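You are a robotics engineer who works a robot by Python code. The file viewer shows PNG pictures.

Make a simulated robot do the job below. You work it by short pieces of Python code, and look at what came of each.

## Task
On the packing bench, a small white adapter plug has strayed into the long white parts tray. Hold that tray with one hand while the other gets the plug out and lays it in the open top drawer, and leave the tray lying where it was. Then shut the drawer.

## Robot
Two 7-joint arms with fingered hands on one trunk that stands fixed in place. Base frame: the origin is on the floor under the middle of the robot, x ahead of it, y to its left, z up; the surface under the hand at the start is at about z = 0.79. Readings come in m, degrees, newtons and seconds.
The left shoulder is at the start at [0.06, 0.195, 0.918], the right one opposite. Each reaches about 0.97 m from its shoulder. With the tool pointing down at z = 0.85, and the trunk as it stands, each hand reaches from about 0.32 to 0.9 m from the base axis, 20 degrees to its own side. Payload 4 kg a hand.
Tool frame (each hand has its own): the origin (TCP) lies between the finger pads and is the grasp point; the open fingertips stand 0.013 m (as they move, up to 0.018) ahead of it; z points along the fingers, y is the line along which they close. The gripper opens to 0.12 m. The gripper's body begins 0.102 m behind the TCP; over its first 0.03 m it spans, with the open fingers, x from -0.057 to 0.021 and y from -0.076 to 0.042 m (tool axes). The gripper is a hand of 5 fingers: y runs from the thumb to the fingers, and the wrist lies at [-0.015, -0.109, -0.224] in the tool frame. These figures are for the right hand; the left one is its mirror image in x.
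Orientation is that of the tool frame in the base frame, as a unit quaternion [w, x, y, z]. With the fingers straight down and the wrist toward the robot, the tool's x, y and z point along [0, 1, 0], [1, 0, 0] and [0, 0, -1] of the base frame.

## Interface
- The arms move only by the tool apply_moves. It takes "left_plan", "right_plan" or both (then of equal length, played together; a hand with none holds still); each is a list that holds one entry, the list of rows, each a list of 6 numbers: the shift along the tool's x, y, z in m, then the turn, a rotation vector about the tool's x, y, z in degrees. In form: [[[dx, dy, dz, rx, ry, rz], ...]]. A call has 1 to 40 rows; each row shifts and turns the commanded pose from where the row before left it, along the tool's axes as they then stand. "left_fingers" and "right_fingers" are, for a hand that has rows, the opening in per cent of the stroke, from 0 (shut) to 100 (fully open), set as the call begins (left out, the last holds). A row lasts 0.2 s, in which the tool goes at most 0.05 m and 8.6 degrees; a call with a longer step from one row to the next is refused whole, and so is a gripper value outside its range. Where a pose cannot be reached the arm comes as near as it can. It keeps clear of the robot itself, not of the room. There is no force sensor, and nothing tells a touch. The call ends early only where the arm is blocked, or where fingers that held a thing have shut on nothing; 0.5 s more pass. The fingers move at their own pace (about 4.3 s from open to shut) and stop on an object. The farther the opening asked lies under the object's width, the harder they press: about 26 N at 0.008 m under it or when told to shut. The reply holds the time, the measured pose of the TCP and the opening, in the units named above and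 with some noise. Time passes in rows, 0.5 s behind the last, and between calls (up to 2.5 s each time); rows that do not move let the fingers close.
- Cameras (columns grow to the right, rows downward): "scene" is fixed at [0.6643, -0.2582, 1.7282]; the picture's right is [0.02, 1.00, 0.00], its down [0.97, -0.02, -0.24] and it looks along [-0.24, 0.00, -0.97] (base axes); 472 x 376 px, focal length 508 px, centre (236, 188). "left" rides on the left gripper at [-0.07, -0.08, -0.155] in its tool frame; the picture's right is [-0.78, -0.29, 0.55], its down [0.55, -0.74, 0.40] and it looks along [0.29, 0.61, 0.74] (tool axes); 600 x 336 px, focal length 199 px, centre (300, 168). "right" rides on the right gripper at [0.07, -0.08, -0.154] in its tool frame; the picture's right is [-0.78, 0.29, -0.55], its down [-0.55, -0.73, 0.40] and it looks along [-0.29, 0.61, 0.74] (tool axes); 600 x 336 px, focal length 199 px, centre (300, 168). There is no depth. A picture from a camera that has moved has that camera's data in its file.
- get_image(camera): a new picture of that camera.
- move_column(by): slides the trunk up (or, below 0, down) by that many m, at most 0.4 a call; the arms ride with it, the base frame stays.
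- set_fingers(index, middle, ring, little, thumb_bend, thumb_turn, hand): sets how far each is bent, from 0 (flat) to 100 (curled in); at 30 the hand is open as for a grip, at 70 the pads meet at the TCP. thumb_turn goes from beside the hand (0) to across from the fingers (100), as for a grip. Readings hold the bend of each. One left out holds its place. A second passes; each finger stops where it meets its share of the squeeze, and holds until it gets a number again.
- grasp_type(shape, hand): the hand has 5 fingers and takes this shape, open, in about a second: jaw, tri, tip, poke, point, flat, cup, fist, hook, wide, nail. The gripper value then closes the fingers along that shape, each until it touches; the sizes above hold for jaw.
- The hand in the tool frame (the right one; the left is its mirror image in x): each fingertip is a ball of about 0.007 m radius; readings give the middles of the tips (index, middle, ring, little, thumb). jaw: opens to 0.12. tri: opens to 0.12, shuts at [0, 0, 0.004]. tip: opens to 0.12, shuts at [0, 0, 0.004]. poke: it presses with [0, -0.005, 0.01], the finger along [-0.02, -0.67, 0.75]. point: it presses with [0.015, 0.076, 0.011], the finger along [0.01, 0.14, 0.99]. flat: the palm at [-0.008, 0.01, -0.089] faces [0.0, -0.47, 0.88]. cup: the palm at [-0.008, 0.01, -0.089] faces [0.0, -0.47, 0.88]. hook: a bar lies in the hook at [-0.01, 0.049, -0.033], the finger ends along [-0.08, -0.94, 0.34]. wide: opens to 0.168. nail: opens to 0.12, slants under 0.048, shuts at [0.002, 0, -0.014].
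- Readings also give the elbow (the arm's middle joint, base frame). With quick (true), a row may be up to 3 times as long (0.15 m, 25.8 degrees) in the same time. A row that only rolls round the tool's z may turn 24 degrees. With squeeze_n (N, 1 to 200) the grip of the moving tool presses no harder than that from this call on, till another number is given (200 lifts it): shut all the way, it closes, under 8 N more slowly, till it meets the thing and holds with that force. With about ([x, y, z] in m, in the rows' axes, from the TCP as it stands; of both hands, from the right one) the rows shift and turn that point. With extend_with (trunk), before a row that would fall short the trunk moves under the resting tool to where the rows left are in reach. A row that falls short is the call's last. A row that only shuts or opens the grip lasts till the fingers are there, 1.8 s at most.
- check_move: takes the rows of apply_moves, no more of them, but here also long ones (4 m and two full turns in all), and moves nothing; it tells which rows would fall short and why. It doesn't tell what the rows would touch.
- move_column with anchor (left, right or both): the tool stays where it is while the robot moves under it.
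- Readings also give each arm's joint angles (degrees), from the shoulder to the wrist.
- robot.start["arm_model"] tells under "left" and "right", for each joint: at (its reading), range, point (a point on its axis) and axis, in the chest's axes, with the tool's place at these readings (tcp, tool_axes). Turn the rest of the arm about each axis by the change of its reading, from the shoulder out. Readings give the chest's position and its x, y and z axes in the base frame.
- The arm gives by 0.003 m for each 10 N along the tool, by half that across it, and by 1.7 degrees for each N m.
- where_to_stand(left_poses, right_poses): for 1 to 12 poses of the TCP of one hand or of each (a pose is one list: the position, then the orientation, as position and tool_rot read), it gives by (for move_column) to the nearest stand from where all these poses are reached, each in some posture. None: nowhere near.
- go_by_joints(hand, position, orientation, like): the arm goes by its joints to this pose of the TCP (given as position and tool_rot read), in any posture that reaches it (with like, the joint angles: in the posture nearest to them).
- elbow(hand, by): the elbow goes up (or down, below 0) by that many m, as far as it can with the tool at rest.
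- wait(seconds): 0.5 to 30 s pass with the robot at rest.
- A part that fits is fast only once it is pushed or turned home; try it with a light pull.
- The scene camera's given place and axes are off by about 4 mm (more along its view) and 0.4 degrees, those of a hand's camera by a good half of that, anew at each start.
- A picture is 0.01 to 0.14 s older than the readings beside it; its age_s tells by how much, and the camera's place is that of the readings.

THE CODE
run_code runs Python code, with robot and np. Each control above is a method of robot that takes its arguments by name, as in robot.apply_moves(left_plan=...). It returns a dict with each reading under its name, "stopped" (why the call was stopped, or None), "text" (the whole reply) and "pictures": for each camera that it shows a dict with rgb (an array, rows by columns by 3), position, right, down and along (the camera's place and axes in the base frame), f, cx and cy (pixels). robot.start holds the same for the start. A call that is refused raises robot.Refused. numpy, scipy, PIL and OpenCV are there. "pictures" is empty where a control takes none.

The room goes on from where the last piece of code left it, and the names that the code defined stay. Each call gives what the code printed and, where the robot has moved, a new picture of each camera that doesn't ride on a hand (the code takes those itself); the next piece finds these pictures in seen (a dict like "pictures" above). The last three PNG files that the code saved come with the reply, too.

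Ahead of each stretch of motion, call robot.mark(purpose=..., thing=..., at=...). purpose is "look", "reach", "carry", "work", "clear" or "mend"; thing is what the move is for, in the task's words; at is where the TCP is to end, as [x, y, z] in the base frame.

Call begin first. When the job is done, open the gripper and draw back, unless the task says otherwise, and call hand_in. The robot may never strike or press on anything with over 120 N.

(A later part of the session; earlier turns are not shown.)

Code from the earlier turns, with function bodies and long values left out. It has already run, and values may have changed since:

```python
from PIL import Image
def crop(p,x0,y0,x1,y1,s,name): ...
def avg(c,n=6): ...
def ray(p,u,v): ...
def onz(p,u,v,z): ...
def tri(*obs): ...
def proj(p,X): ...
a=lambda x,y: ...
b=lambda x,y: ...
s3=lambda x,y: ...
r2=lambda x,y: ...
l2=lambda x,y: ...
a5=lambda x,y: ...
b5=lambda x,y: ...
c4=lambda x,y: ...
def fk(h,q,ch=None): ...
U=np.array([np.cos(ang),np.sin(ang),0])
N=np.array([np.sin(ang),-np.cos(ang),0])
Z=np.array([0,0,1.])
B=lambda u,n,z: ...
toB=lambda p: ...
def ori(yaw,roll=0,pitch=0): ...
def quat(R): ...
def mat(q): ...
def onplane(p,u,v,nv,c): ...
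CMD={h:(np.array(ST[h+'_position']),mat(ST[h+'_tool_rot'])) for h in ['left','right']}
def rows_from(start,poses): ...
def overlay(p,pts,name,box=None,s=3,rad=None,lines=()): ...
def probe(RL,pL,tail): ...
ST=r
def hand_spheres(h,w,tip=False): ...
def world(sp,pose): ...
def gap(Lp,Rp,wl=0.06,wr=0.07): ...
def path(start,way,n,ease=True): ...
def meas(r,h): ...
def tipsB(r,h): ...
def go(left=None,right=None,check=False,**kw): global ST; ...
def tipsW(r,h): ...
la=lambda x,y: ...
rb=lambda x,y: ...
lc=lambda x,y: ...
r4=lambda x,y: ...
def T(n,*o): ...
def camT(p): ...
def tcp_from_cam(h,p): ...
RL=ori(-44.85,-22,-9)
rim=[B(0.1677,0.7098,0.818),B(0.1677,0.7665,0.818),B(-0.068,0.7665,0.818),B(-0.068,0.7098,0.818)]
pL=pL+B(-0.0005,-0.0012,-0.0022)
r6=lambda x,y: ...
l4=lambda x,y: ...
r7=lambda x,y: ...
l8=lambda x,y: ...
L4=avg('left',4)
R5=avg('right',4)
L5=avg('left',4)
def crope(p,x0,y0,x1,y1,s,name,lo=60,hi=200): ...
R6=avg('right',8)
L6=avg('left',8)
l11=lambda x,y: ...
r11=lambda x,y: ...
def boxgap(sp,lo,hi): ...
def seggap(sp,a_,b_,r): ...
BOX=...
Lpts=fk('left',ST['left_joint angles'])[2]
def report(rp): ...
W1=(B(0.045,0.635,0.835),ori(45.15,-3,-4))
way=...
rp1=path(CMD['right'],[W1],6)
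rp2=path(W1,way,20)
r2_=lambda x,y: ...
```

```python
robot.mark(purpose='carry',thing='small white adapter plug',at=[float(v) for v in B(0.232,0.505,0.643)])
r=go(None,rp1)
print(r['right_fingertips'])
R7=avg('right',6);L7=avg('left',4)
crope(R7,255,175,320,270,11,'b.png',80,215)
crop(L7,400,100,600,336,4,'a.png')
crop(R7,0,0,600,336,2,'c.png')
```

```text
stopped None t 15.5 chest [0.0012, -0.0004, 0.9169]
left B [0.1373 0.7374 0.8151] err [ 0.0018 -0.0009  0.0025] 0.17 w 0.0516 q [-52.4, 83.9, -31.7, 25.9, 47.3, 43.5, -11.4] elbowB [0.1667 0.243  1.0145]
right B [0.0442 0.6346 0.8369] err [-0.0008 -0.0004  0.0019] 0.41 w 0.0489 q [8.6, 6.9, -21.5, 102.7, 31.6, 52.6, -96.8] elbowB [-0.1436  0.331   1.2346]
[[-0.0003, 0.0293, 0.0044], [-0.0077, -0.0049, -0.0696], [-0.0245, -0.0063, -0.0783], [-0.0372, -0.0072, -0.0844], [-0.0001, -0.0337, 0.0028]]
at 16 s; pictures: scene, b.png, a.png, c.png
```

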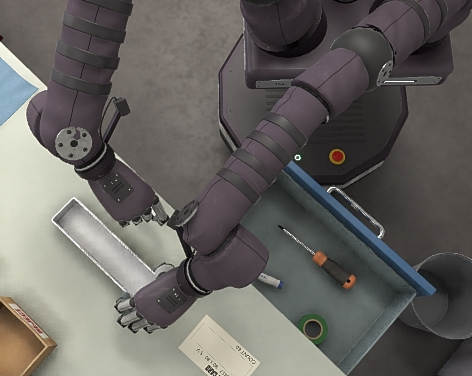

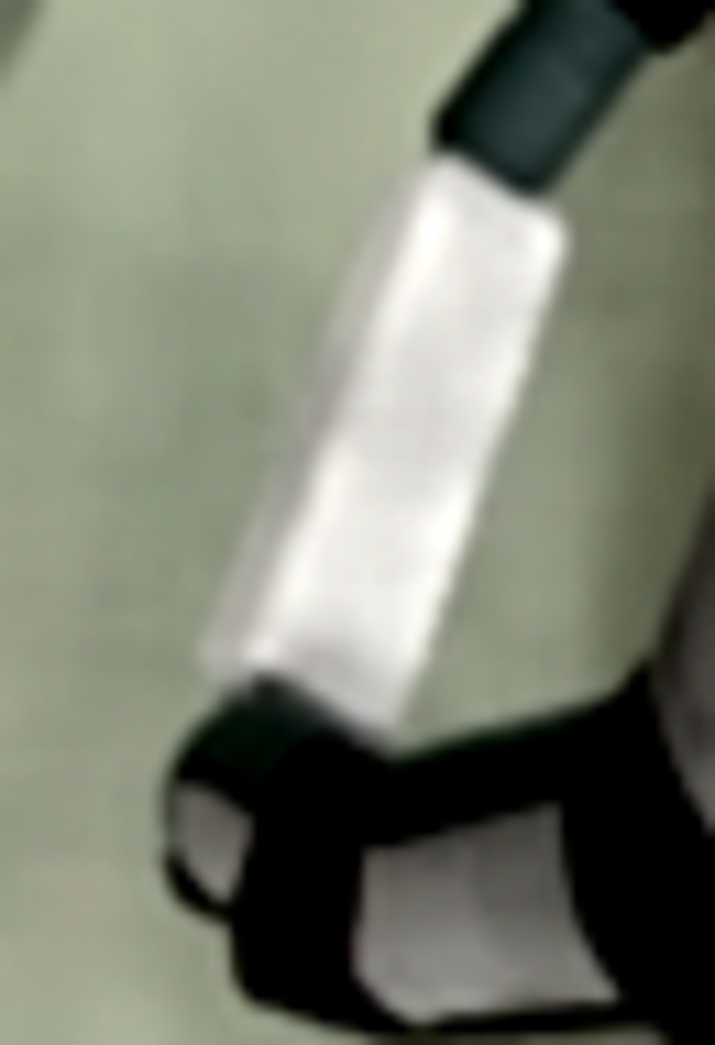

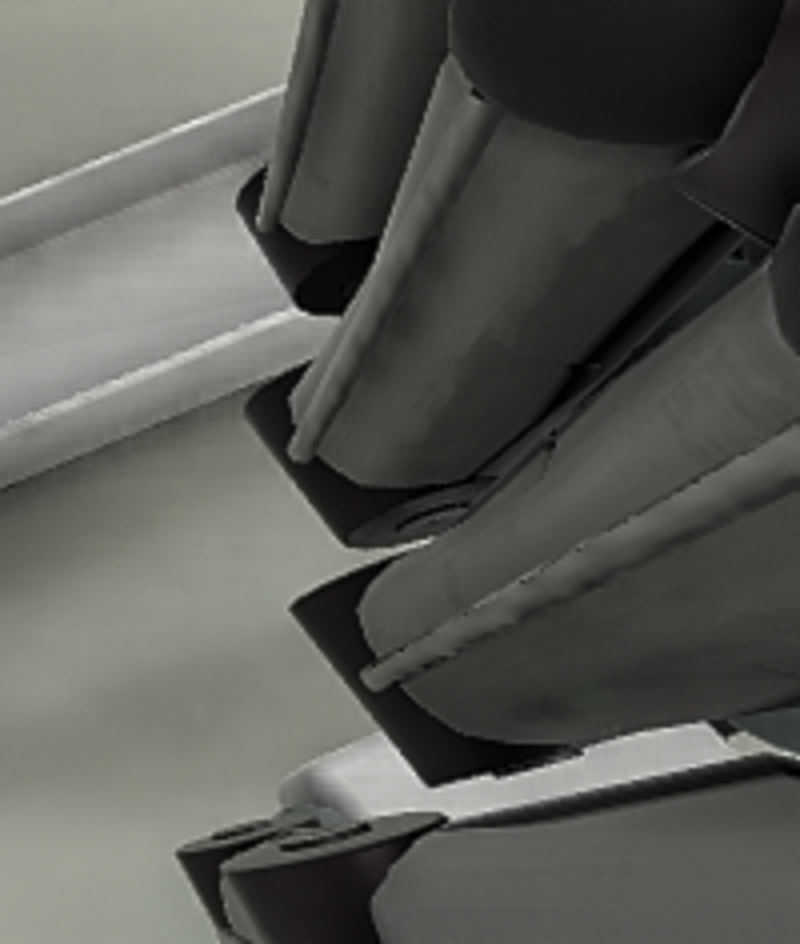

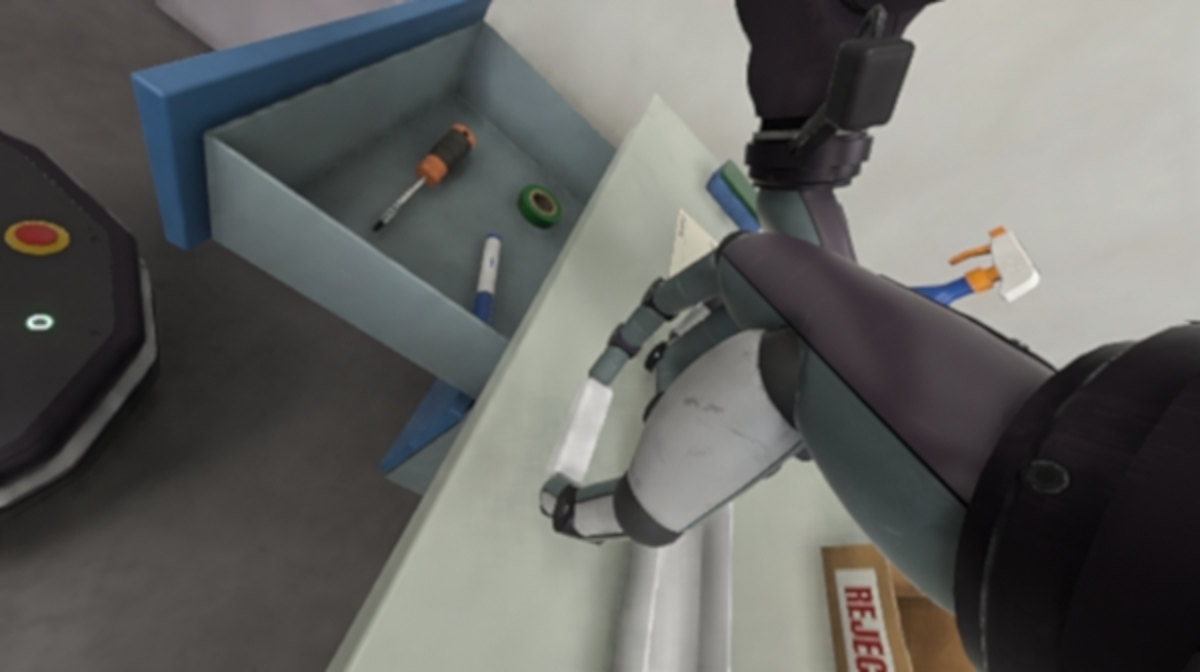

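```python
q7=lambda x,y:(R7,x/2,y/2)
T('sd tip',q7(374,231),l2(1004,556),r2(220,378))
T('marker end',q7(494,236),l2(897,434),r2(304,299))
T('box corner',q7(207,132),b5(228,1108),a5(420,140))
T('front top outer',q7(132,74),b5(76,1176),a5(430,58))
T('front top inner',q7(163,98),b5(160,1159),a5(405,80))
T('front bottom outer',q7(165,240),b5(272,1220))
T('floor corner',q7(458,92),b5(282,380),a5(1038,790))
T('bench corner',q7(657,94),b5(790,68),c4(101,62))
T('lower drawer bottom outer',q7(380,468),b5(913,1113))
T('lower drawer bottom inner',q7(388,476),b5(933,1113))
print([toB(onz(*q7(*q),0.794)) for q in [(345,665),(520,335)]])
way=[(B(0.06,0.545,0.818),ori(45.15,-1,-9)),(B(0.13,0.503,0.786),ori(46,0,-13)),(B(0.197,0.498,0.768),ori(46,0,-13)),(B(0.225,0.502,0.715),ori(45.15,0,-9)),(B(0.232,0.505,0.66),ori(45.15,0,-2))]
rp2=path(CMD['right'],way,20)
report(rp2[8:])
go(None,rp2,check=True)
sp=world(hand_spheres('left',0.055),meas(ST,'left'))
overlay(R7,[sp[14*6,:3]],'a.png',(300,0,520,150),5,rad=0.022)
```

```text
sd tip [0.2297 0.4582 0.6311] [0.0017, 0.0016, 0.0028]
marker end [0.3238 0.5484 0.6341] [0.0013, 0.0003, 0.0014]
box corner [0.1389 0.3873 0.7326] [0.002, 0.0023, 0.0026]
front top outer [0.1226 0.3665 0.7587] [0.0022, 0.0021, 0.0028]
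front top inner [0.122  0.3807 0.7581] [0.0027, 0.0023, 0.0035]
front bottom outer [0.124  0.3657 0.6088] [0.0008, 0.0008]
floor corner [0.5053 0.3923 0.6357] [0.0031, 0.0014, 0.0033]
bench corner [0.5967 0.6028 0.7927] [0.002, 0.003, 0.0026]
lower drawer bottom outer [0.131  0.617  0.2881] [0.0014, 0.0014]
lower drawer bottom inner [0.128  0.6328 0.2786] [0.0001, 0.0001]
[array([-0.0555,  0.5997,  0.794 ]), array([0.1003, 0.598 , 0.794 ])]
[0.1112 0.5113 0.7938] hand 0.069 forearm 0.076 {'bench': 0.035, 'side': 0.043, 'front': 0.112}
[0.1319 0.5023 0.7853] hand 0.077 forearm 0.069 {'bench': 0.04, 'side': 0.038, 'front': 0.101}
[0.1566 0.4977 0.7795] hand 0.07 forearm 0.062 {'bench': 0.043, 'side': 0.019, 'front': 0.096}
[0.1822 0.4972 0.7741] hand 0.064 forearm 0.058 {'bench': 0.043, 'side': 0.012, 'front': 0.095}
[0.2001 0.4982 0.7656] hand 0.056 forearm 0.054 {'bench': 0.042, 'side': 0.018, 'front': 0.096}
[0.2128 0.4996 0.748 ] hand 0.049 forearm 0.05 {'bench': 0.04, 'side': 0.023, 'front': 0.094}
[0.2218 0.5011 0.7268] hand 0.046 forearm 0.044 {'bench': 0.039, 'side': 0.019, 'front': 0.085}
[0.2263 0.5025 0.7084] hand 0.047 forearm 0.042 {'bench': 0.036, 'side': 0.016, 'front': 0.071}
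[0.2292 0.5037 0.6924] hand 0.049 forearm 0.042 {'bench': 0.034, 'side': 0.02, 'front': 0.06}
[0.231  0.5045 0.6786] hand 0.052 forearm 0.042 {'bench': 0.033, 'side': 0.023, 'front': 0.052}
[0.2318 0.5049 0.6676] hand 0.055 forearm 0.043 {'bench': 0.033, 'side': 0.025, 'front': 0.045}
[0.232 0.505 0.66 ] hand 0.058 forearm 0.044 {'bench': 0.033, 'side': 0.026, 'front': 0.041}
right_plan max step 0.026 1.8
every row is in reach
right
at 16 s; pictures: scene, a.png
```

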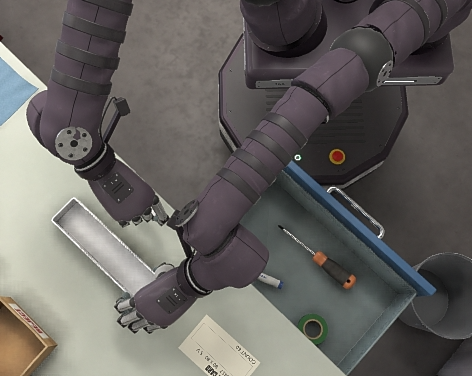

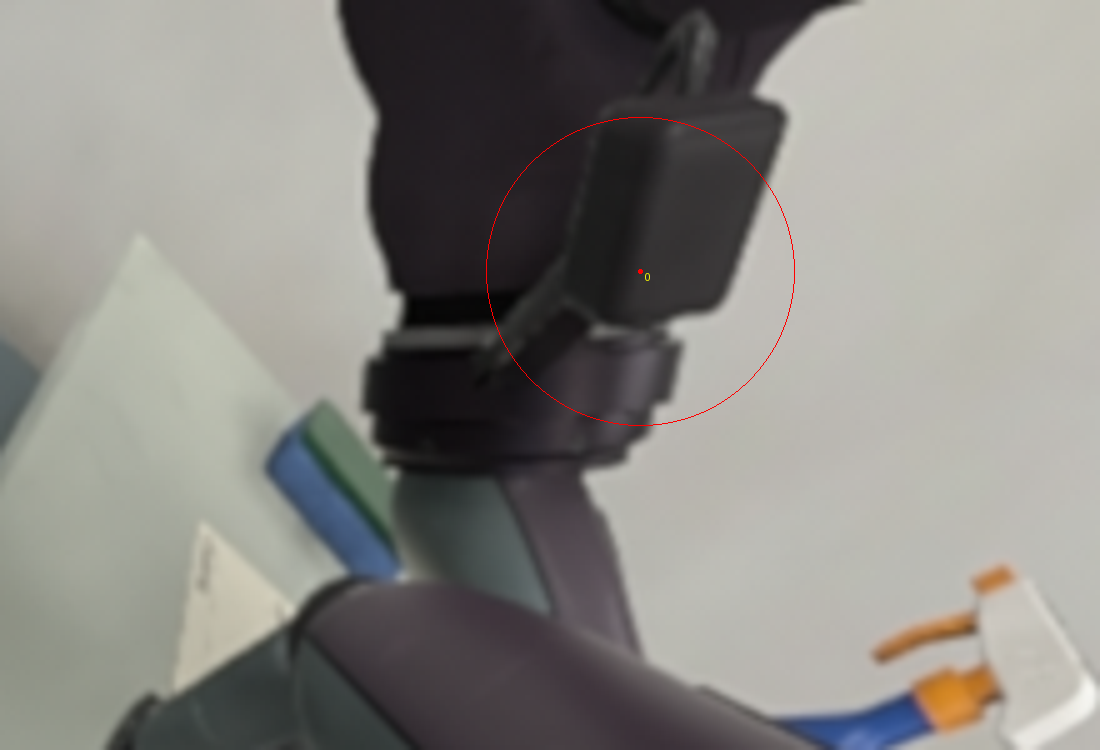

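```python
robot.mark(purpose='carry',thing='small white adapter plug',at=[float(v) for v in B(0.235,0.505,0.64)])
r=go(None,rp2)
print(r['right_fingertips'],tipsB(r,'right'))
R8=avg('right',6)
crop(R8,0,0,600,336,2,'c.png')
crop(R8,170,90,400,290,5,'a.png')
```

```text
stopped None t 22.3 chest [0.0014, -0.0013, 0.9169]
left B [0.1376 0.7374 0.8151] err [ 0.0021 -0.0009  0.0025] 0.17 w 0.0516 q [-52.4, 83.9, -31.7, 26.0, 47.3, 43.4, -11.5] elbowB [0.1657 0.2475 1.0122]
right B [0.2346 0.5058 0.6629] err [0.0026 0.0008 0.0029] 0.29 w 0.0489 q [25.6, 28.4, 23.7, 122.6, 9.3, 5.6, -66.1] elbowB [-0.0864  0.4315  1.1684]
[[-0.0003, 0.0293, 0.0044], [-0.0077, -0.0049, -0.0696], [-0.0245, -0.0063, -0.0783], [-0.0372, -0.0072, -0.0844], [-0.0001, -0.0337, 0.0028]] [[0.2641 0.506  0.6596]
 [0.2271 0.5137 0.7322]
 [0.2255 0.5306 0.7408]
 [0.2244 0.5433 0.7469]
 [0.2011 0.506  0.6588]]
at 22 s; pictures: scene, c.png, a.png
```

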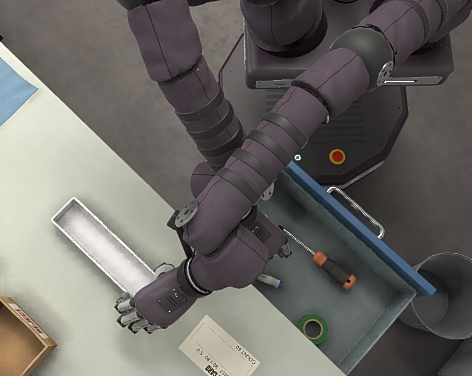

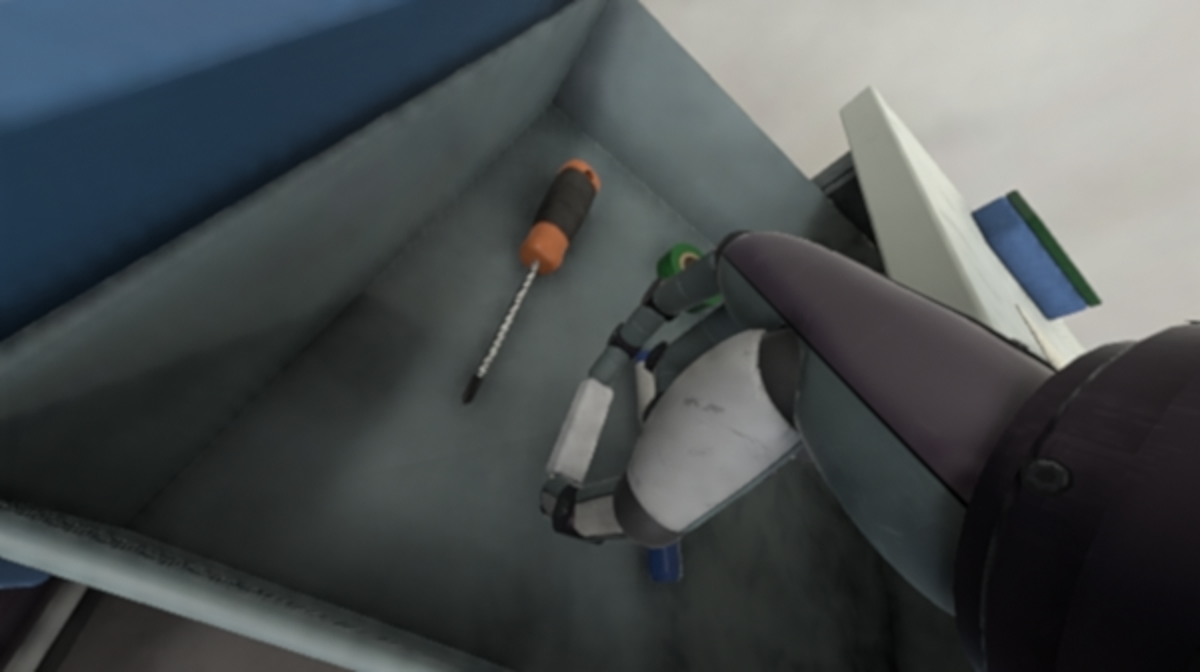

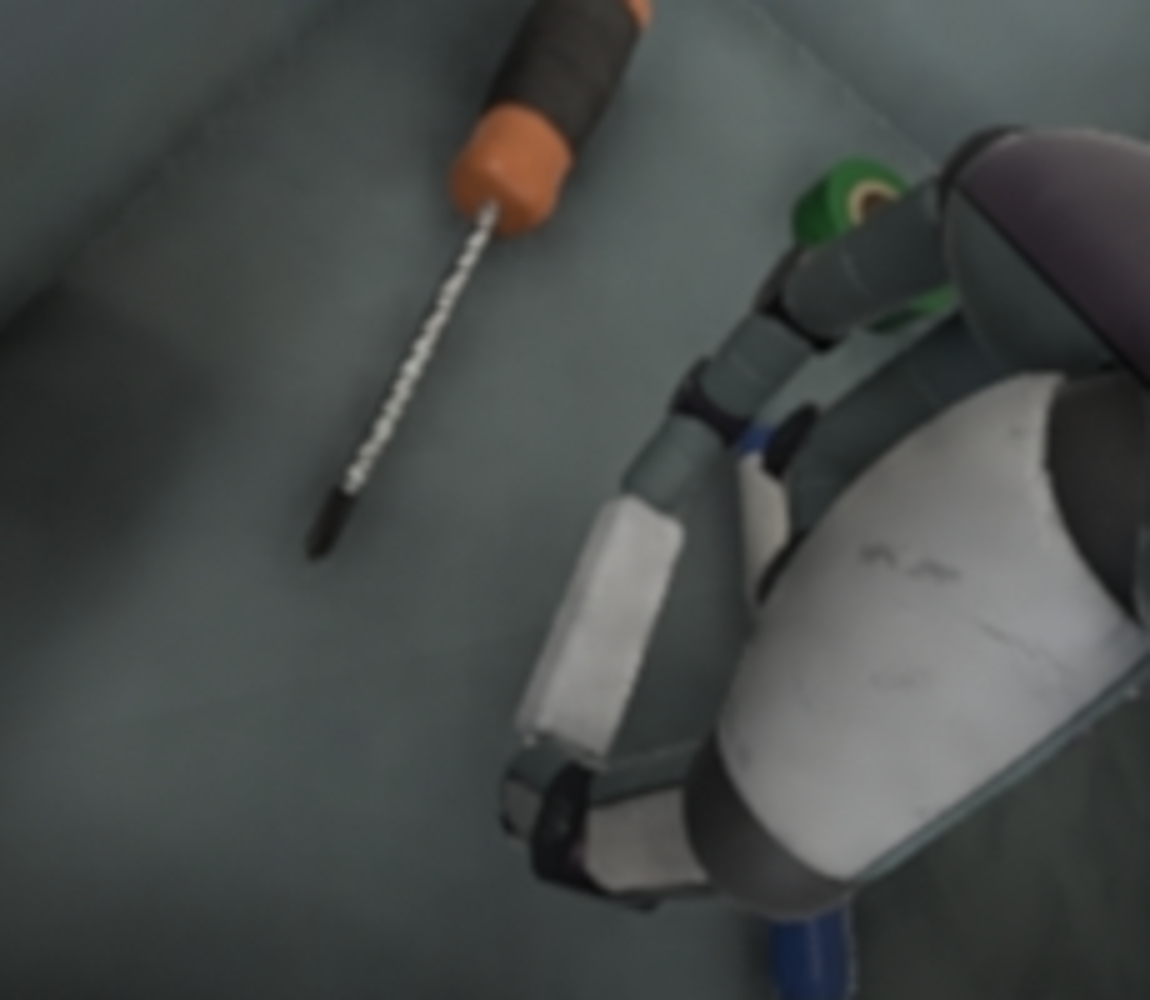

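```python
q8=lambda x,y:(R8,x/2,y/2)
T('sd tip',q8(465,403),q7(374,231))
T('sd tip',q8(465,403),q7(374,231),l2(1004,556),r2(220,378))
T('floor corner',q8(554,101),q7(458,92),b5(282,380))
T('shaft root',q8(537,263),q7(424,180),c4(549,477),b5(503,698))
print([toB(onplane(*q8(*q),N,0.392)) for q in [(240,410),(350,300),(470,185)]])
print([toB(onplane(*q8(*q),U,0.506)) for q in [(620,162),(690,222)]])
BOX=dict(bench=([-1,0.597,0.76],[0.6,1.3,0.795]),side=([0.137,0.385,0.62],[0.145,0.62,0.735]),front=([0.12,0.365,0.608],[0.535,0.385,0.76]))
W7=(B(0.236,0.507,0.6395),ori(45.15,0,3))
rp=path(CMD['right'],[W7],5);report(rp);go(None,rp,check=True)
```

```text
sd tip [0.2305 0.4575 0.6268] [0.0005, 0.0005]
sd tip [0.2296 0.4578 0.6303] [0.0013, 0.0013, 0.0015, 0.0031]
floor corner [0.5154 0.391  0.6265] [0.0009, 0.0015, 0.0007]
shaft root [0.3312 0.4512 0.6309] [0.0005, 0.0022, 0.0018, 0.003]
[array([0.184 , 0.392 , 0.6376]), array([0.2397, 0.392 , 0.6387]), array([0.3512, 0.392 , 0.6327])]
[array([0.506 , 0.4677, 0.6281]), array([0.506 , 0.557 , 0.6289])]
[0.2325 0.5053 0.6573] hand 0.058 forearm 0.043 {'bench': 0.033, 'side': 0.027, 'front': 0.051}
[0.2335 0.5057 0.6525] hand 0.056 forearm 0.042 {'bench': 0.032, 'side': 0.029, 'front': 0.049}
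[0.2345 0.5063 0.647 ] hand 0.054 forearm 0.041 {'bench': 0.032, 'side': 0.032, 'front': 0.047}
[0.2355 0.5067 0.6422] hand 0.052 forearm 0.04 {'bench': 0.031, 'side': 0.034, 'front': 0.045}
[0.236  0.507  0.6395] hand 0.051 forearm 0.04 {'bench': 0.031, 'side': 0.035, 'front': 0.044}
right_plan max step 0.006 1.3
every row is in reach
right
at 22 s; pictures: scene
```

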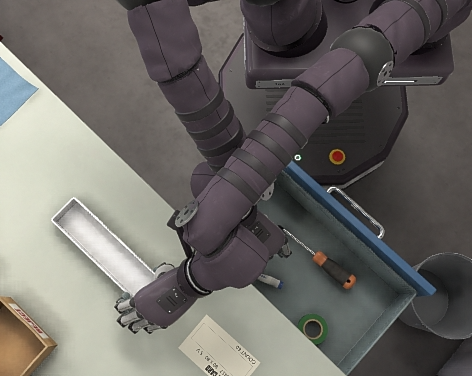

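```python
W7=(B(0.236,0.507,0.636),ori(45.15,0,3))
robot.mark(purpose='carry',thing='small white adapter plug',at=[float(v) for v in W7[0]])
r=go(None,path(CMD['right'],[W7],5))
print(r['right_fingertips'],tipsB(r,'right'))
R9=avg('right',6)
crop(R9,170,90,400,290,5,'a.png')
```

```text
stopped None t 24.2 chest [0.0014, -0.0012, 0.9173]
left B [0.1376 0.7374 0.815 ] err [ 0.0021 -0.0009  0.0024] 0.17 w 0.0516 q [-52.4, 84.0, -31.7, 26.1, 47.4, 43.4, -11.5] elbowB [0.1666 0.2469 1.0126]
right B [0.237  0.5058 0.6375] err [ 0.001  -0.0012  0.0015] 0.12 w 0.0489 q [15.4, 31.5, 14.2, 124.0, -13.0, 2.3, -41.5] elbowB [-0.0509  0.4288  1.1645]
[[-0.0003, 0.0293, 0.0044], [-0.0077, -0.0049, -0.0696], [-0.0245, -0.0063, -0.0783], [-0.0372, -0.0072, -0.0844], [-0.0001, -0.0337, 0.0028]] [[0.266  0.5061 0.6316]
 [0.2356 0.5134 0.7073]
 [0.2347 0.5302 0.7161]
 [0.2341 0.5428 0.7222]
 [0.2032 0.5059 0.6364]]
at 24 s; pictures: scene, a.png
```

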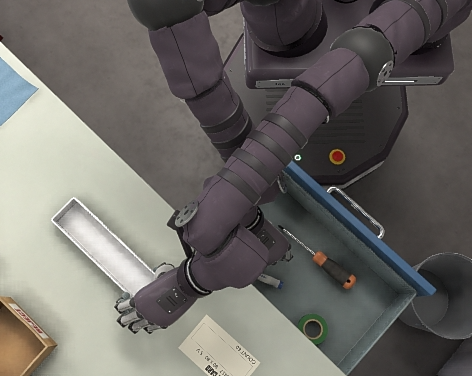

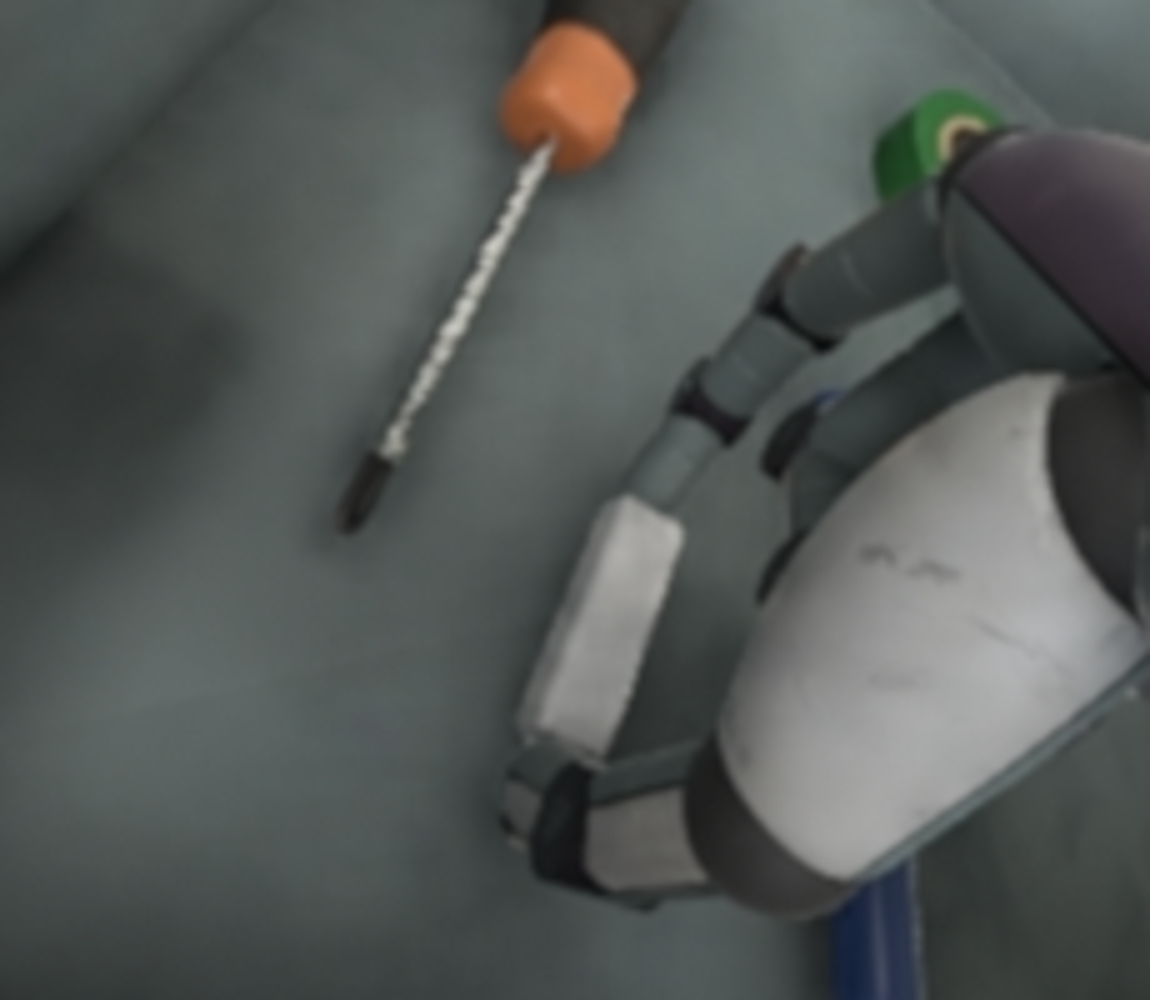

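```python
W8=(W7[0]-0.001*Z,W7[1])
robot.mark(purpose='clear',thing='small white adapter plug',at=[float(v) for v in W8[0]])
r=go(None,[W8]*3,right_fingers=62)
R9=avg('right',6)
crop(R9,170,90,400,290,5,'a.png')
way=[(B(0.232,0.505,0.665),ori(45.15,0,-2)),(B(0.226,0.502,0.72),ori(45.15,0,-9)),(B(0.2,0.498,0.772),ori(46,0,-13)),(B(0.12,0.495,0.805),ori(44,0,-12)),(B(-0.05,0.5,0.86),ori(30,0,-4))]
rp3=path(CMD['right'],way,15)
for y in rp3:
    sp=world(hand_spheres('right',0.075,True),y)
    print(toB(y[0]),'hand',gap((pL,RL),y,0.057,0.075)[0],'forearm',seggap(sp,Lpts[3],Lpts[5],0.055),{k:boxgap(sp,*v) for k,v in BOX.items()})
go(None,rp3,check=True)
```

```text
stopped None t 25.4 chest [0.0014, -0.0013, 0.9173]
left B [0.1376 0.7374 0.815 ] err [ 0.0021 -0.0009  0.0024] 0.17 w 0.0516 q [-52.4, 84.0, -31.7, 26.1, 47.4, 43.4, -11.5] elbowB [0.1662 0.2465 1.0137]
right B [0.2388 0.5066 0.636 ] err [ 0.0028 -0.0004  0.001 ] 0.25 w 0.0745 q [15.3, 31.9, 13.9, 123.8, -13.0, 2.1, -41.6] elbowB [-0.0453  0.4283  1.166 ]
[0.2344 0.5062 0.6467] hand 0.055 forearm 0.042 {'bench': 0.032, 'side': 0.025, 'front': 0.046}
[0.232 0.505 0.665] hand 0.055 forearm 0.04 {'bench': 0.033, 'side': 0.02, 'front': 0.056}
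[0.2297 0.5038 0.6891] hand 0.048 forearm 0.039 {'bench': 0.034, 'side': 0.015, 'front': 0.071}
[0.2264 0.5022 0.7174] hand 0.044 forearm 0.039 {'bench': 0.038, 'side': 0.019, 'front': 0.09}
[0.2159 0.4999 0.7492] hand 0.047 forearm 0.046 {'bench': 0.04, 'side': 0.019, 'front': 0.101}
[0.1962 0.4976 0.7752] hand 0.058 forearm 0.05 {'bench': 0.043, 'side': 0.02, 'front': 0.102}
[0.1648 0.4959 0.7903] hand 0.059 forearm 0.049 {'bench': 0.048, 'side': 0.037, 'front': 0.104}
[0.1272 0.4951 0.8025] hand 0.072 forearm 0.057 {'bench': 0.054, 'side': 0.068, 'front': 0.109}
[0.0931 0.4949 0.8148] hand 0.073 forearm 0.071 {'bench': 0.062, 'side': 0.076, 'front': 0.115}
[0.0603 0.4952 0.8262] hand 0.081 forearm 0.09 {'bench': 0.07, 'side': 0.091, 'front': 0.123}
[0.0297 0.4959 0.8364] hand 0.094 forearm 0.108 {'bench': 0.077, 'side': 0.113, 'front': 0.137}
[0.0024 0.497  0.845 ] hand 0.111 forearm 0.124 {'bench': 0.084, 'side': 0.135, 'front': 0.153}
[-0.0207  0.4981  0.8519] hand 0.127 forearm 0.14 {'bench': 0.089, 'side': 0.154, 'front': 0.17}
[-0.0385  0.4992  0.8569] hand 0.14 forearm 0.153 {'bench': 0.092, 'side': 0.17, 'front': 0.184}
[-0.05  0.5   0.86] hand 0.145 forearm 0.162 {'bench': 0.095, 'side': 0.18, 'front': 0.194}
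right_plan max step 0.039 3.4
every row is in reach
right
at 25 s; pictures: scene, a.png
```

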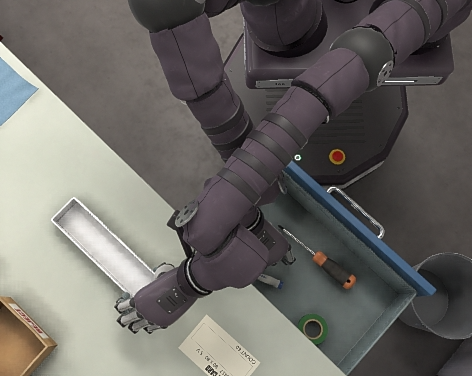

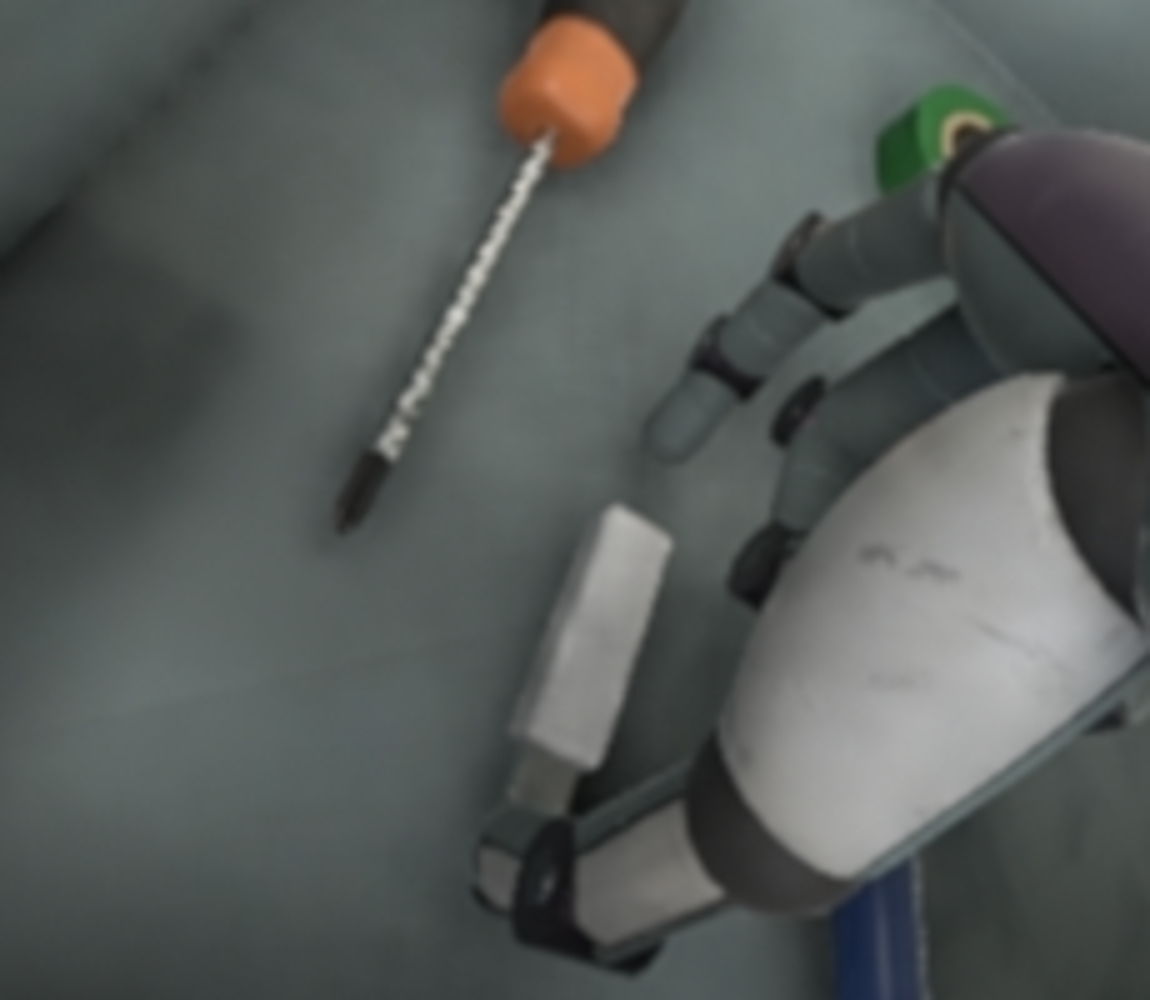

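```python
way=[(B(0.232,0.505,0.665),ori(45.15,0,-2)),(B(0.226,0.502,0.72),ori(45.15,0,-9)),(B(0.2,0.498,0.772),ori(46,0,-13)),(B(0.12,0.492,0.80),ori(45,0,-12)),(B(-0.07,0.475,0.825),ori(38,0,-4))]
rp3=path(CMD['right'],way,15)
go([CMD['left']]*15,rp3,check=True)
robot.mark(purpose='clear',thing='adapter plug and parts tray',at=[float(v) for v in way[-1][0]])
r=go([CMD['left']]*15,rp3,left_fingers=63)
RA=avg('right',5);LA=avg('left',3)
crop(RA,0,0,600,336,2,'c.png')
overlay(LA,tipsW(r,'left'),'b.png',(240,100,560,290),4,lines=[rim])
def tri2(axis,*obs):
    keep=[i for i in range(3) if i!=axis];A=np.zeros((2,2));b_=np.zeros(2)
    for o_ in obs:
        o,d=ray(*o_);o=toB(o)[keep];d=toB(d)[keep];d/=np.linalg.norm(d);M=np.eye(2)-np.outer(d,d);A+=M;b_+=M@o
    return np.linalg.solve(A,b_)
print('leg L (u,z)',tri2(1,a5(952,508),b5(40,474),c4(347,610)))
print('leg R (u,z)',tri2(1,a5(695,279),b5(40,819),c4(698,777)))
for z in (0.68,0.69,0.70): print(toB(onz(*a5(840,362),z)),toB(onz(*c4(470,728),z)))
```

```text
left_plan max step 0.0 0.0
right_plan max step 0.04 3.5
every row is in reach
left 
stopped None t 29.1 chest [0.0014, -0.0038, 0.9191]
left B [0.1365 0.7364 0.8133] err [ 0.001  -0.0019  0.0007] 0.25 w 0.0771 q [-52.2, 84.2, -31.7, 25.8, 47.3, 43.6, -11.5] elbowB [0.1681 0.245  1.0148]
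right B [-0.0667  0.475   0.8277] err [0.0033 0.     0.0027] 0.38 w 0.0756 q [129.4, 80.8, 136.2, 145.6, -52.8, 74.1, -17.1] elbowB [-0.4408  0.2458  0.9014]
leg L (u,z) [0.3952 0.7085]
leg R (u,z) [0.259  0.7041]
[0.3229 0.3206 0.68  ] [0.3399 0.3245 0.68  ]
[0.3225 0.3238 0.69  ] [0.3393 0.3265 0.69  ]
[0.3221 0.327  0.7   ] [0.3387 0.3284 0.7   ]
at 29 s; pictures: scene, c.png, b.png
```

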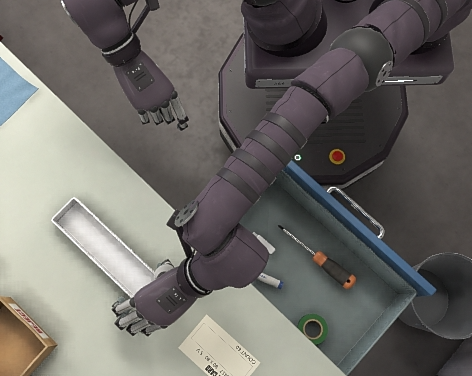

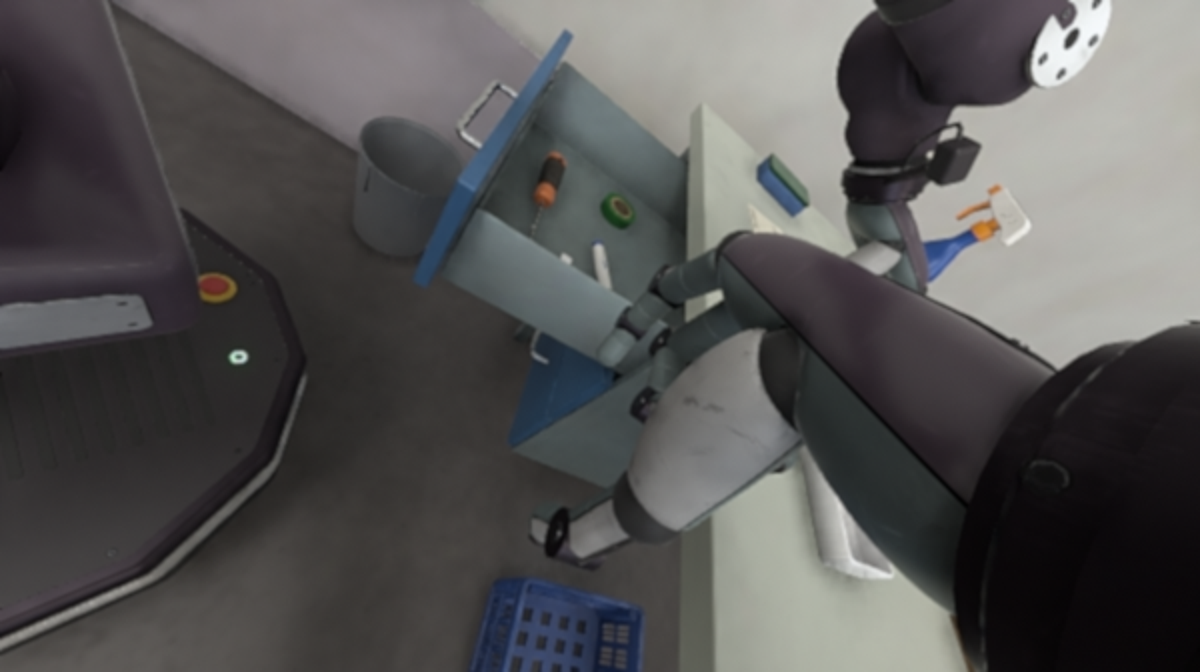

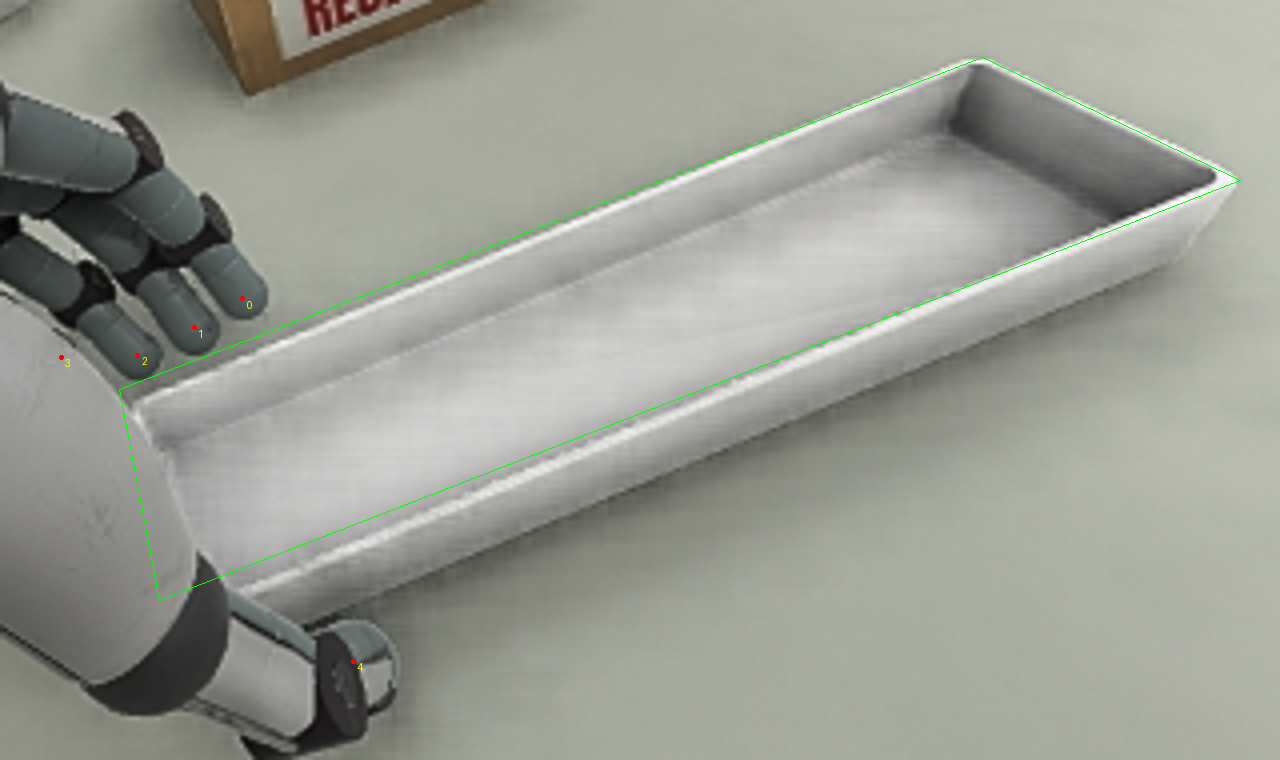

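```python
crop(RA,200,10,360,250,5,'a.png')
qa=lambda x,y:(RA,x/2,y/2)
T('handle corner R',qa(459,128),a5(718,264))
T('handle corner L',qa(496,83),a5(964,474),c4(346,655))
print('bar n,z',tri2(0,qa(478,105),a5(840,362)),tri2(0,qa(478,105),c4(470,728)))
T('front top outer R',qa(457,181),q7(132,74),b5(76,1176))
T('front top outer L',qa(565,30),b5(51,79),c4(88,468))
T('front bottom outer R',qa(415,281),q7(165,240))
T('lower bottom outer',qa(509,443),q7(380,468))
T('lower bottom outer',qa(509,443),q7(380,468),b5(913,1113))
for q in [qa(509,443),q7(380,468),b5(913,1113)]: print(toB(onplane(*q,U,0.123)))
print(ST['chest position'])
```

```text
handle corner R [0.2584 0.33   0.7024] [0.0012, 0.0012]
handle corner L [0.3917 0.3284 0.6995] [0.0011, 0.0028, 0.0035]
bar n,z [0.3306 0.7112] [0.331  0.7131]
front top outer R [0.127  0.363  0.7505] [0.0007, 0.0009, 0.0007]
front top outer L [0.5361 0.3641 0.754 ] [0.0013, 0.0029, 0.0018]
front bottom outer R [0.1228 0.366  0.6111] [0.0004, 0.0004]
lower bottom outer [0.1248 0.614  0.3097] [0.0003, 0.0003]
lower bottom outer [0.1284 0.6162 0.3009] [0.001, 0.0019, 0.0016]
[0.123  0.6129 0.3134]
[0.123  0.6132 0.318 ]
[0.123  0.6099 0.3581]
[0.0014, -0.0038, 0.9191]
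at 29 s; pictures: a.png
```

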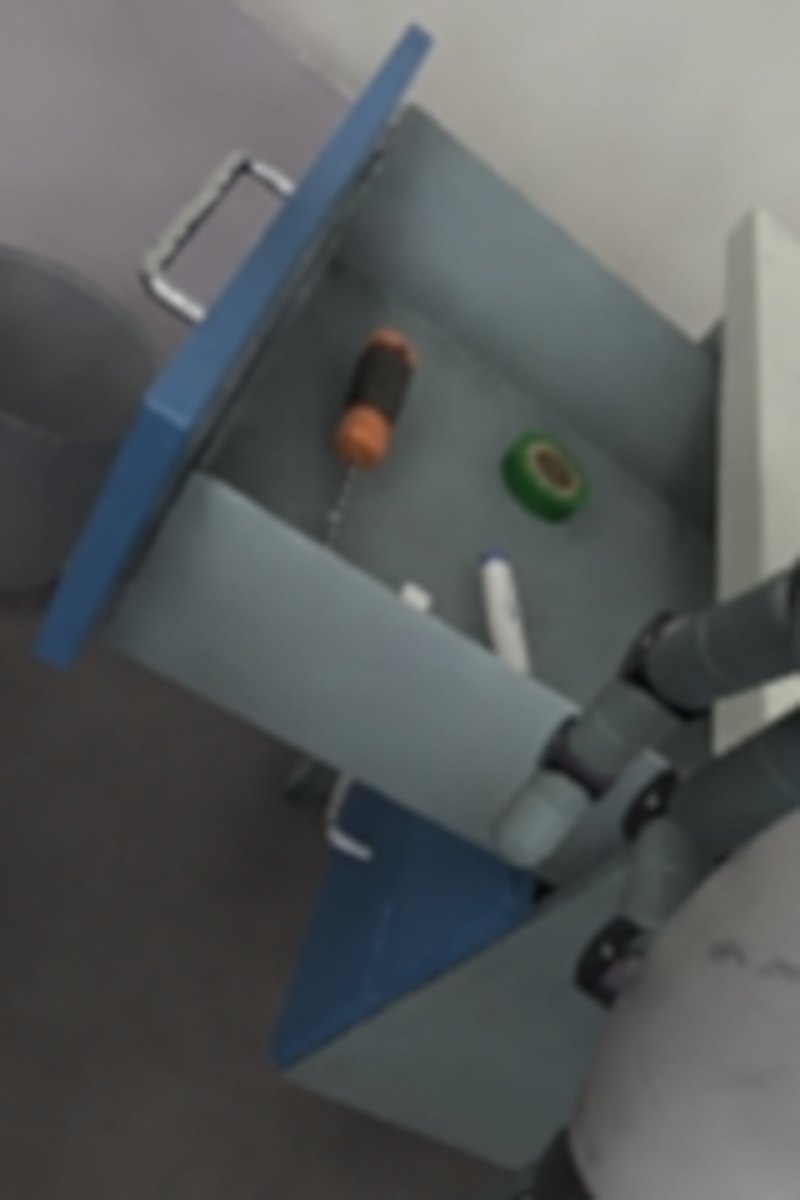

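```python
BOX['handle']=([0.255,0.324,0.695],[0.398,0.365,0.715]);BOX['tray']=([-0.07,0.708,0.79],[0.168,0.767,0.819])
way=[(B(0.146,0.733,0.852),RL),(B(0.19,0.65,0.875),RL),(B(0.29,0.42,0.845),RL),(B(0.318,0.29,0.79),RL),(B(0.315,0.257,0.715),RL),(B(0.305,0.266,0.648),RL)]
lp=path(CMD['left'],way,22)
for y in lp:
    sp=world(hand_spheres('left',0.03),y)
    print(toB(y[0]),{k:boxgap(sp,*v) for k,v in BOX.items()})
push=path(lp[-1],[(B(0.305,0.52,0.648),RL)],15)
go(lp+push,check=True)
```

```text
[0.1382 0.7384 0.827 ] {'bench': 0.017, 'side': 0.121, 'front': 0.267, 'handle': 0.315, 'tray': -0.007}
[0.1429 0.7358 0.8449] {'bench': 0.035, 'side': 0.132, 'front': 0.279, 'handle': 0.327, 'tray': 0.011}
[0.1496 0.7285 0.8565] {'bench': 0.047, 'side': 0.136, 'front': 0.284, 'handle': 0.332, 'tray': 0.023}
[0.161  0.7087 0.8657] {'bench': 0.056, 'side': 0.134, 'front': 0.28, 'handle': 0.329, 'tray': 0.034}
[0.1765 0.6778 0.8727] {'bench': 0.063, 'side': 0.132, 'front': 0.271, 'handle': 0.32, 'tray': 0.045}
[0.1925 0.645  0.875 ] {'bench': 0.065, 'side': 0.134, 'front': 0.249, 'handle': 0.295, 'tray': 0.064}
[0.2084 0.6125 0.8739] {'bench': 0.064, 'side': 0.139, 'front': 0.222, 'handle': 0.268, 'tray': 0.09}
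[0.2253 0.5773 0.8711] {'bench': 0.061, 'side': 0.144, 'front': 0.192, 'handle': 0.236, 'tray': 0.123}
[0.2424 0.5403 0.8667] {'bench': 0.065, 'side': 0.15, 'front': 0.159, 'handle': 0.204, 'tray': 0.16}
[0.2591 0.5021 0.8608] {'bench': 0.085, 'side': 0.156, 'front': 0.126, 'handle': 0.173, 'tray': 0.199}
[0.2746 0.4635 0.8538] {'bench': 0.112, 'side': 0.163, 'front': 0.096, 'handle': 0.145, 'tray': 0.238}
[0.2882 0.4255 0.8462] {'bench': 0.137, 'side': 0.168, 'front': 0.074, 'handle': 0.123, 'tray': 0.276}
[0.3    0.3859 0.8366] {'bench': 0.168, 'side': 0.173, 'front': 0.062, 'handle': 0.107, 'tray': 0.313}
[0.31   0.3449 0.8228] {'bench': 0.202, 'side': 0.175, 'front': 0.048, 'handle': 0.093, 'tray': 0.352}
[0.3164 0.3099 0.8056] {'bench': 0.233, 'side': 0.18, 'front': 0.042, 'handle': 0.076, 'tray': 0.384}
[0.3179 0.2863 0.7858] {'bench': 0.254, 'side': 0.183, 'front': 0.05, 'handle': 0.057, 'tray': 0.405}
[0.3166 0.2684 0.7568] {'bench': 0.271, 'side': 0.185, 'front': 0.045, 'handle': 0.04, 'tray': 0.421}
[0.3152 0.258  0.7256] {'bench': 0.282, 'side': 0.187, 'front': 0.05, 'handle': 0.031, 'tray': 0.431}
[0.3143 0.2573 0.6997] {'bench': 0.284, 'side': 0.187, 'front': 0.051, 'handle': 0.013, 'tray': 0.433}
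[0.3117 0.2596 0.6778] {'bench': 0.285, 'side': 0.183, 'front': 0.048, 'handle': 0.007, 'tray': 0.433}
[0.3082 0.2629 0.6603] {'bench': 0.285, 'side': 0.179, 'front': 0.045, 'handle': 0.005, 'tray': 0.432}
[0.305 0.266 0.648] {'bench': 0.285, 'side': 0.174, 'front': 0.042, 'handle': 0.004, 'tray': 0.43}
left_plan max step 0.044 0.0
every row is in reach
left
at 29 s; pictures: scene
```

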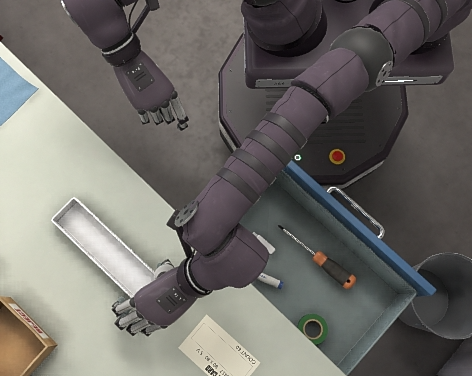

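```python
robot.mark(purpose='clear',thing='long white parts tray',at=[float(v) for v in B(0.148,0.731,0.86)])
r=go(path(CMD['left'],[(B(0.148,0.731,0.86),RL)],3))
way=[(B(0.19,0.65,0.872),RL),(B(0.295,0.42,0.84),RL),(B(0.328,0.285,0.785),RL),(B(0.325,0.247,0.712),RL),(B(0.307,0.255,0.648),RL)]
lp=path(CMD['left'],way,20)
go(lp,check=True)
robot.mark(purpose='reach',thing='top drawer handle',at=[float(v) for v in way[-1][0]])
r=go(lp,left_fingers=12)
print(tipsB(r,'left'))
RB=avg('right',5);LB=avg('left',3);SB=avg('scene',4)
crop(RB,130,0,370,240,5,'a.png');crop(LB,0,0,600,336,2,'b.png');crop(SB,0,60,472,376,3,'c.png')
```

```text
stopped None t 30.2 chest [0.0014, -0.0037, 0.919]
left B [0.1486 0.7295 0.8611] err [ 0.0006 -0.0015  0.0011] 0.25 w 0.0771 q [-52.5, 79.8, -32.0, 26.7, 45.8, 47.1, -10.3] elbowB [0.1739 0.2395 1.0397]
right B [-0.0667  0.4747  0.8277] err [ 0.0033 -0.0003  0.0027] 0.27 w 0.0756 q [129.4, 80.6, 136.2, 145.6, -52.7, 74.2, -17.2] elbowB [-0.4436  0.246   0.8997]
left_plan max step 0.046 0.0
every row is in reach
left 
stopped None t 35.0 chest [0.0001, -0.0016, 0.9177]
left B [0.3068 0.2506 0.65  ] err [-0.0002 -0.0044  0.002 ] 0.25 w 0.0141 q [-20.3, 38.5, -30.2, 128.7, 94.9, 45.5, -131.5] elbowB [0.3626 0.0523 1.1827]
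right B [-0.0669  0.4744  0.8276] err [ 0.0031 -0.0006  0.0026] 0.27 w 0.0756 q [129.4, 80.6, 136.3, 145.4, -52.6, 74.3, -17.3] elbowB [-0.4457  0.2438  0.9011]
[[0.2989 0.265  0.6503]
 [0.3151 0.2652 0.6438]
 [0.3322 0.2674 0.6427]
 [0.3518 0.2687 0.6511]
 [0.305  0.2373 0.6438]]
at 35 s; pictures: scene, a.png, b.png, c.png
```

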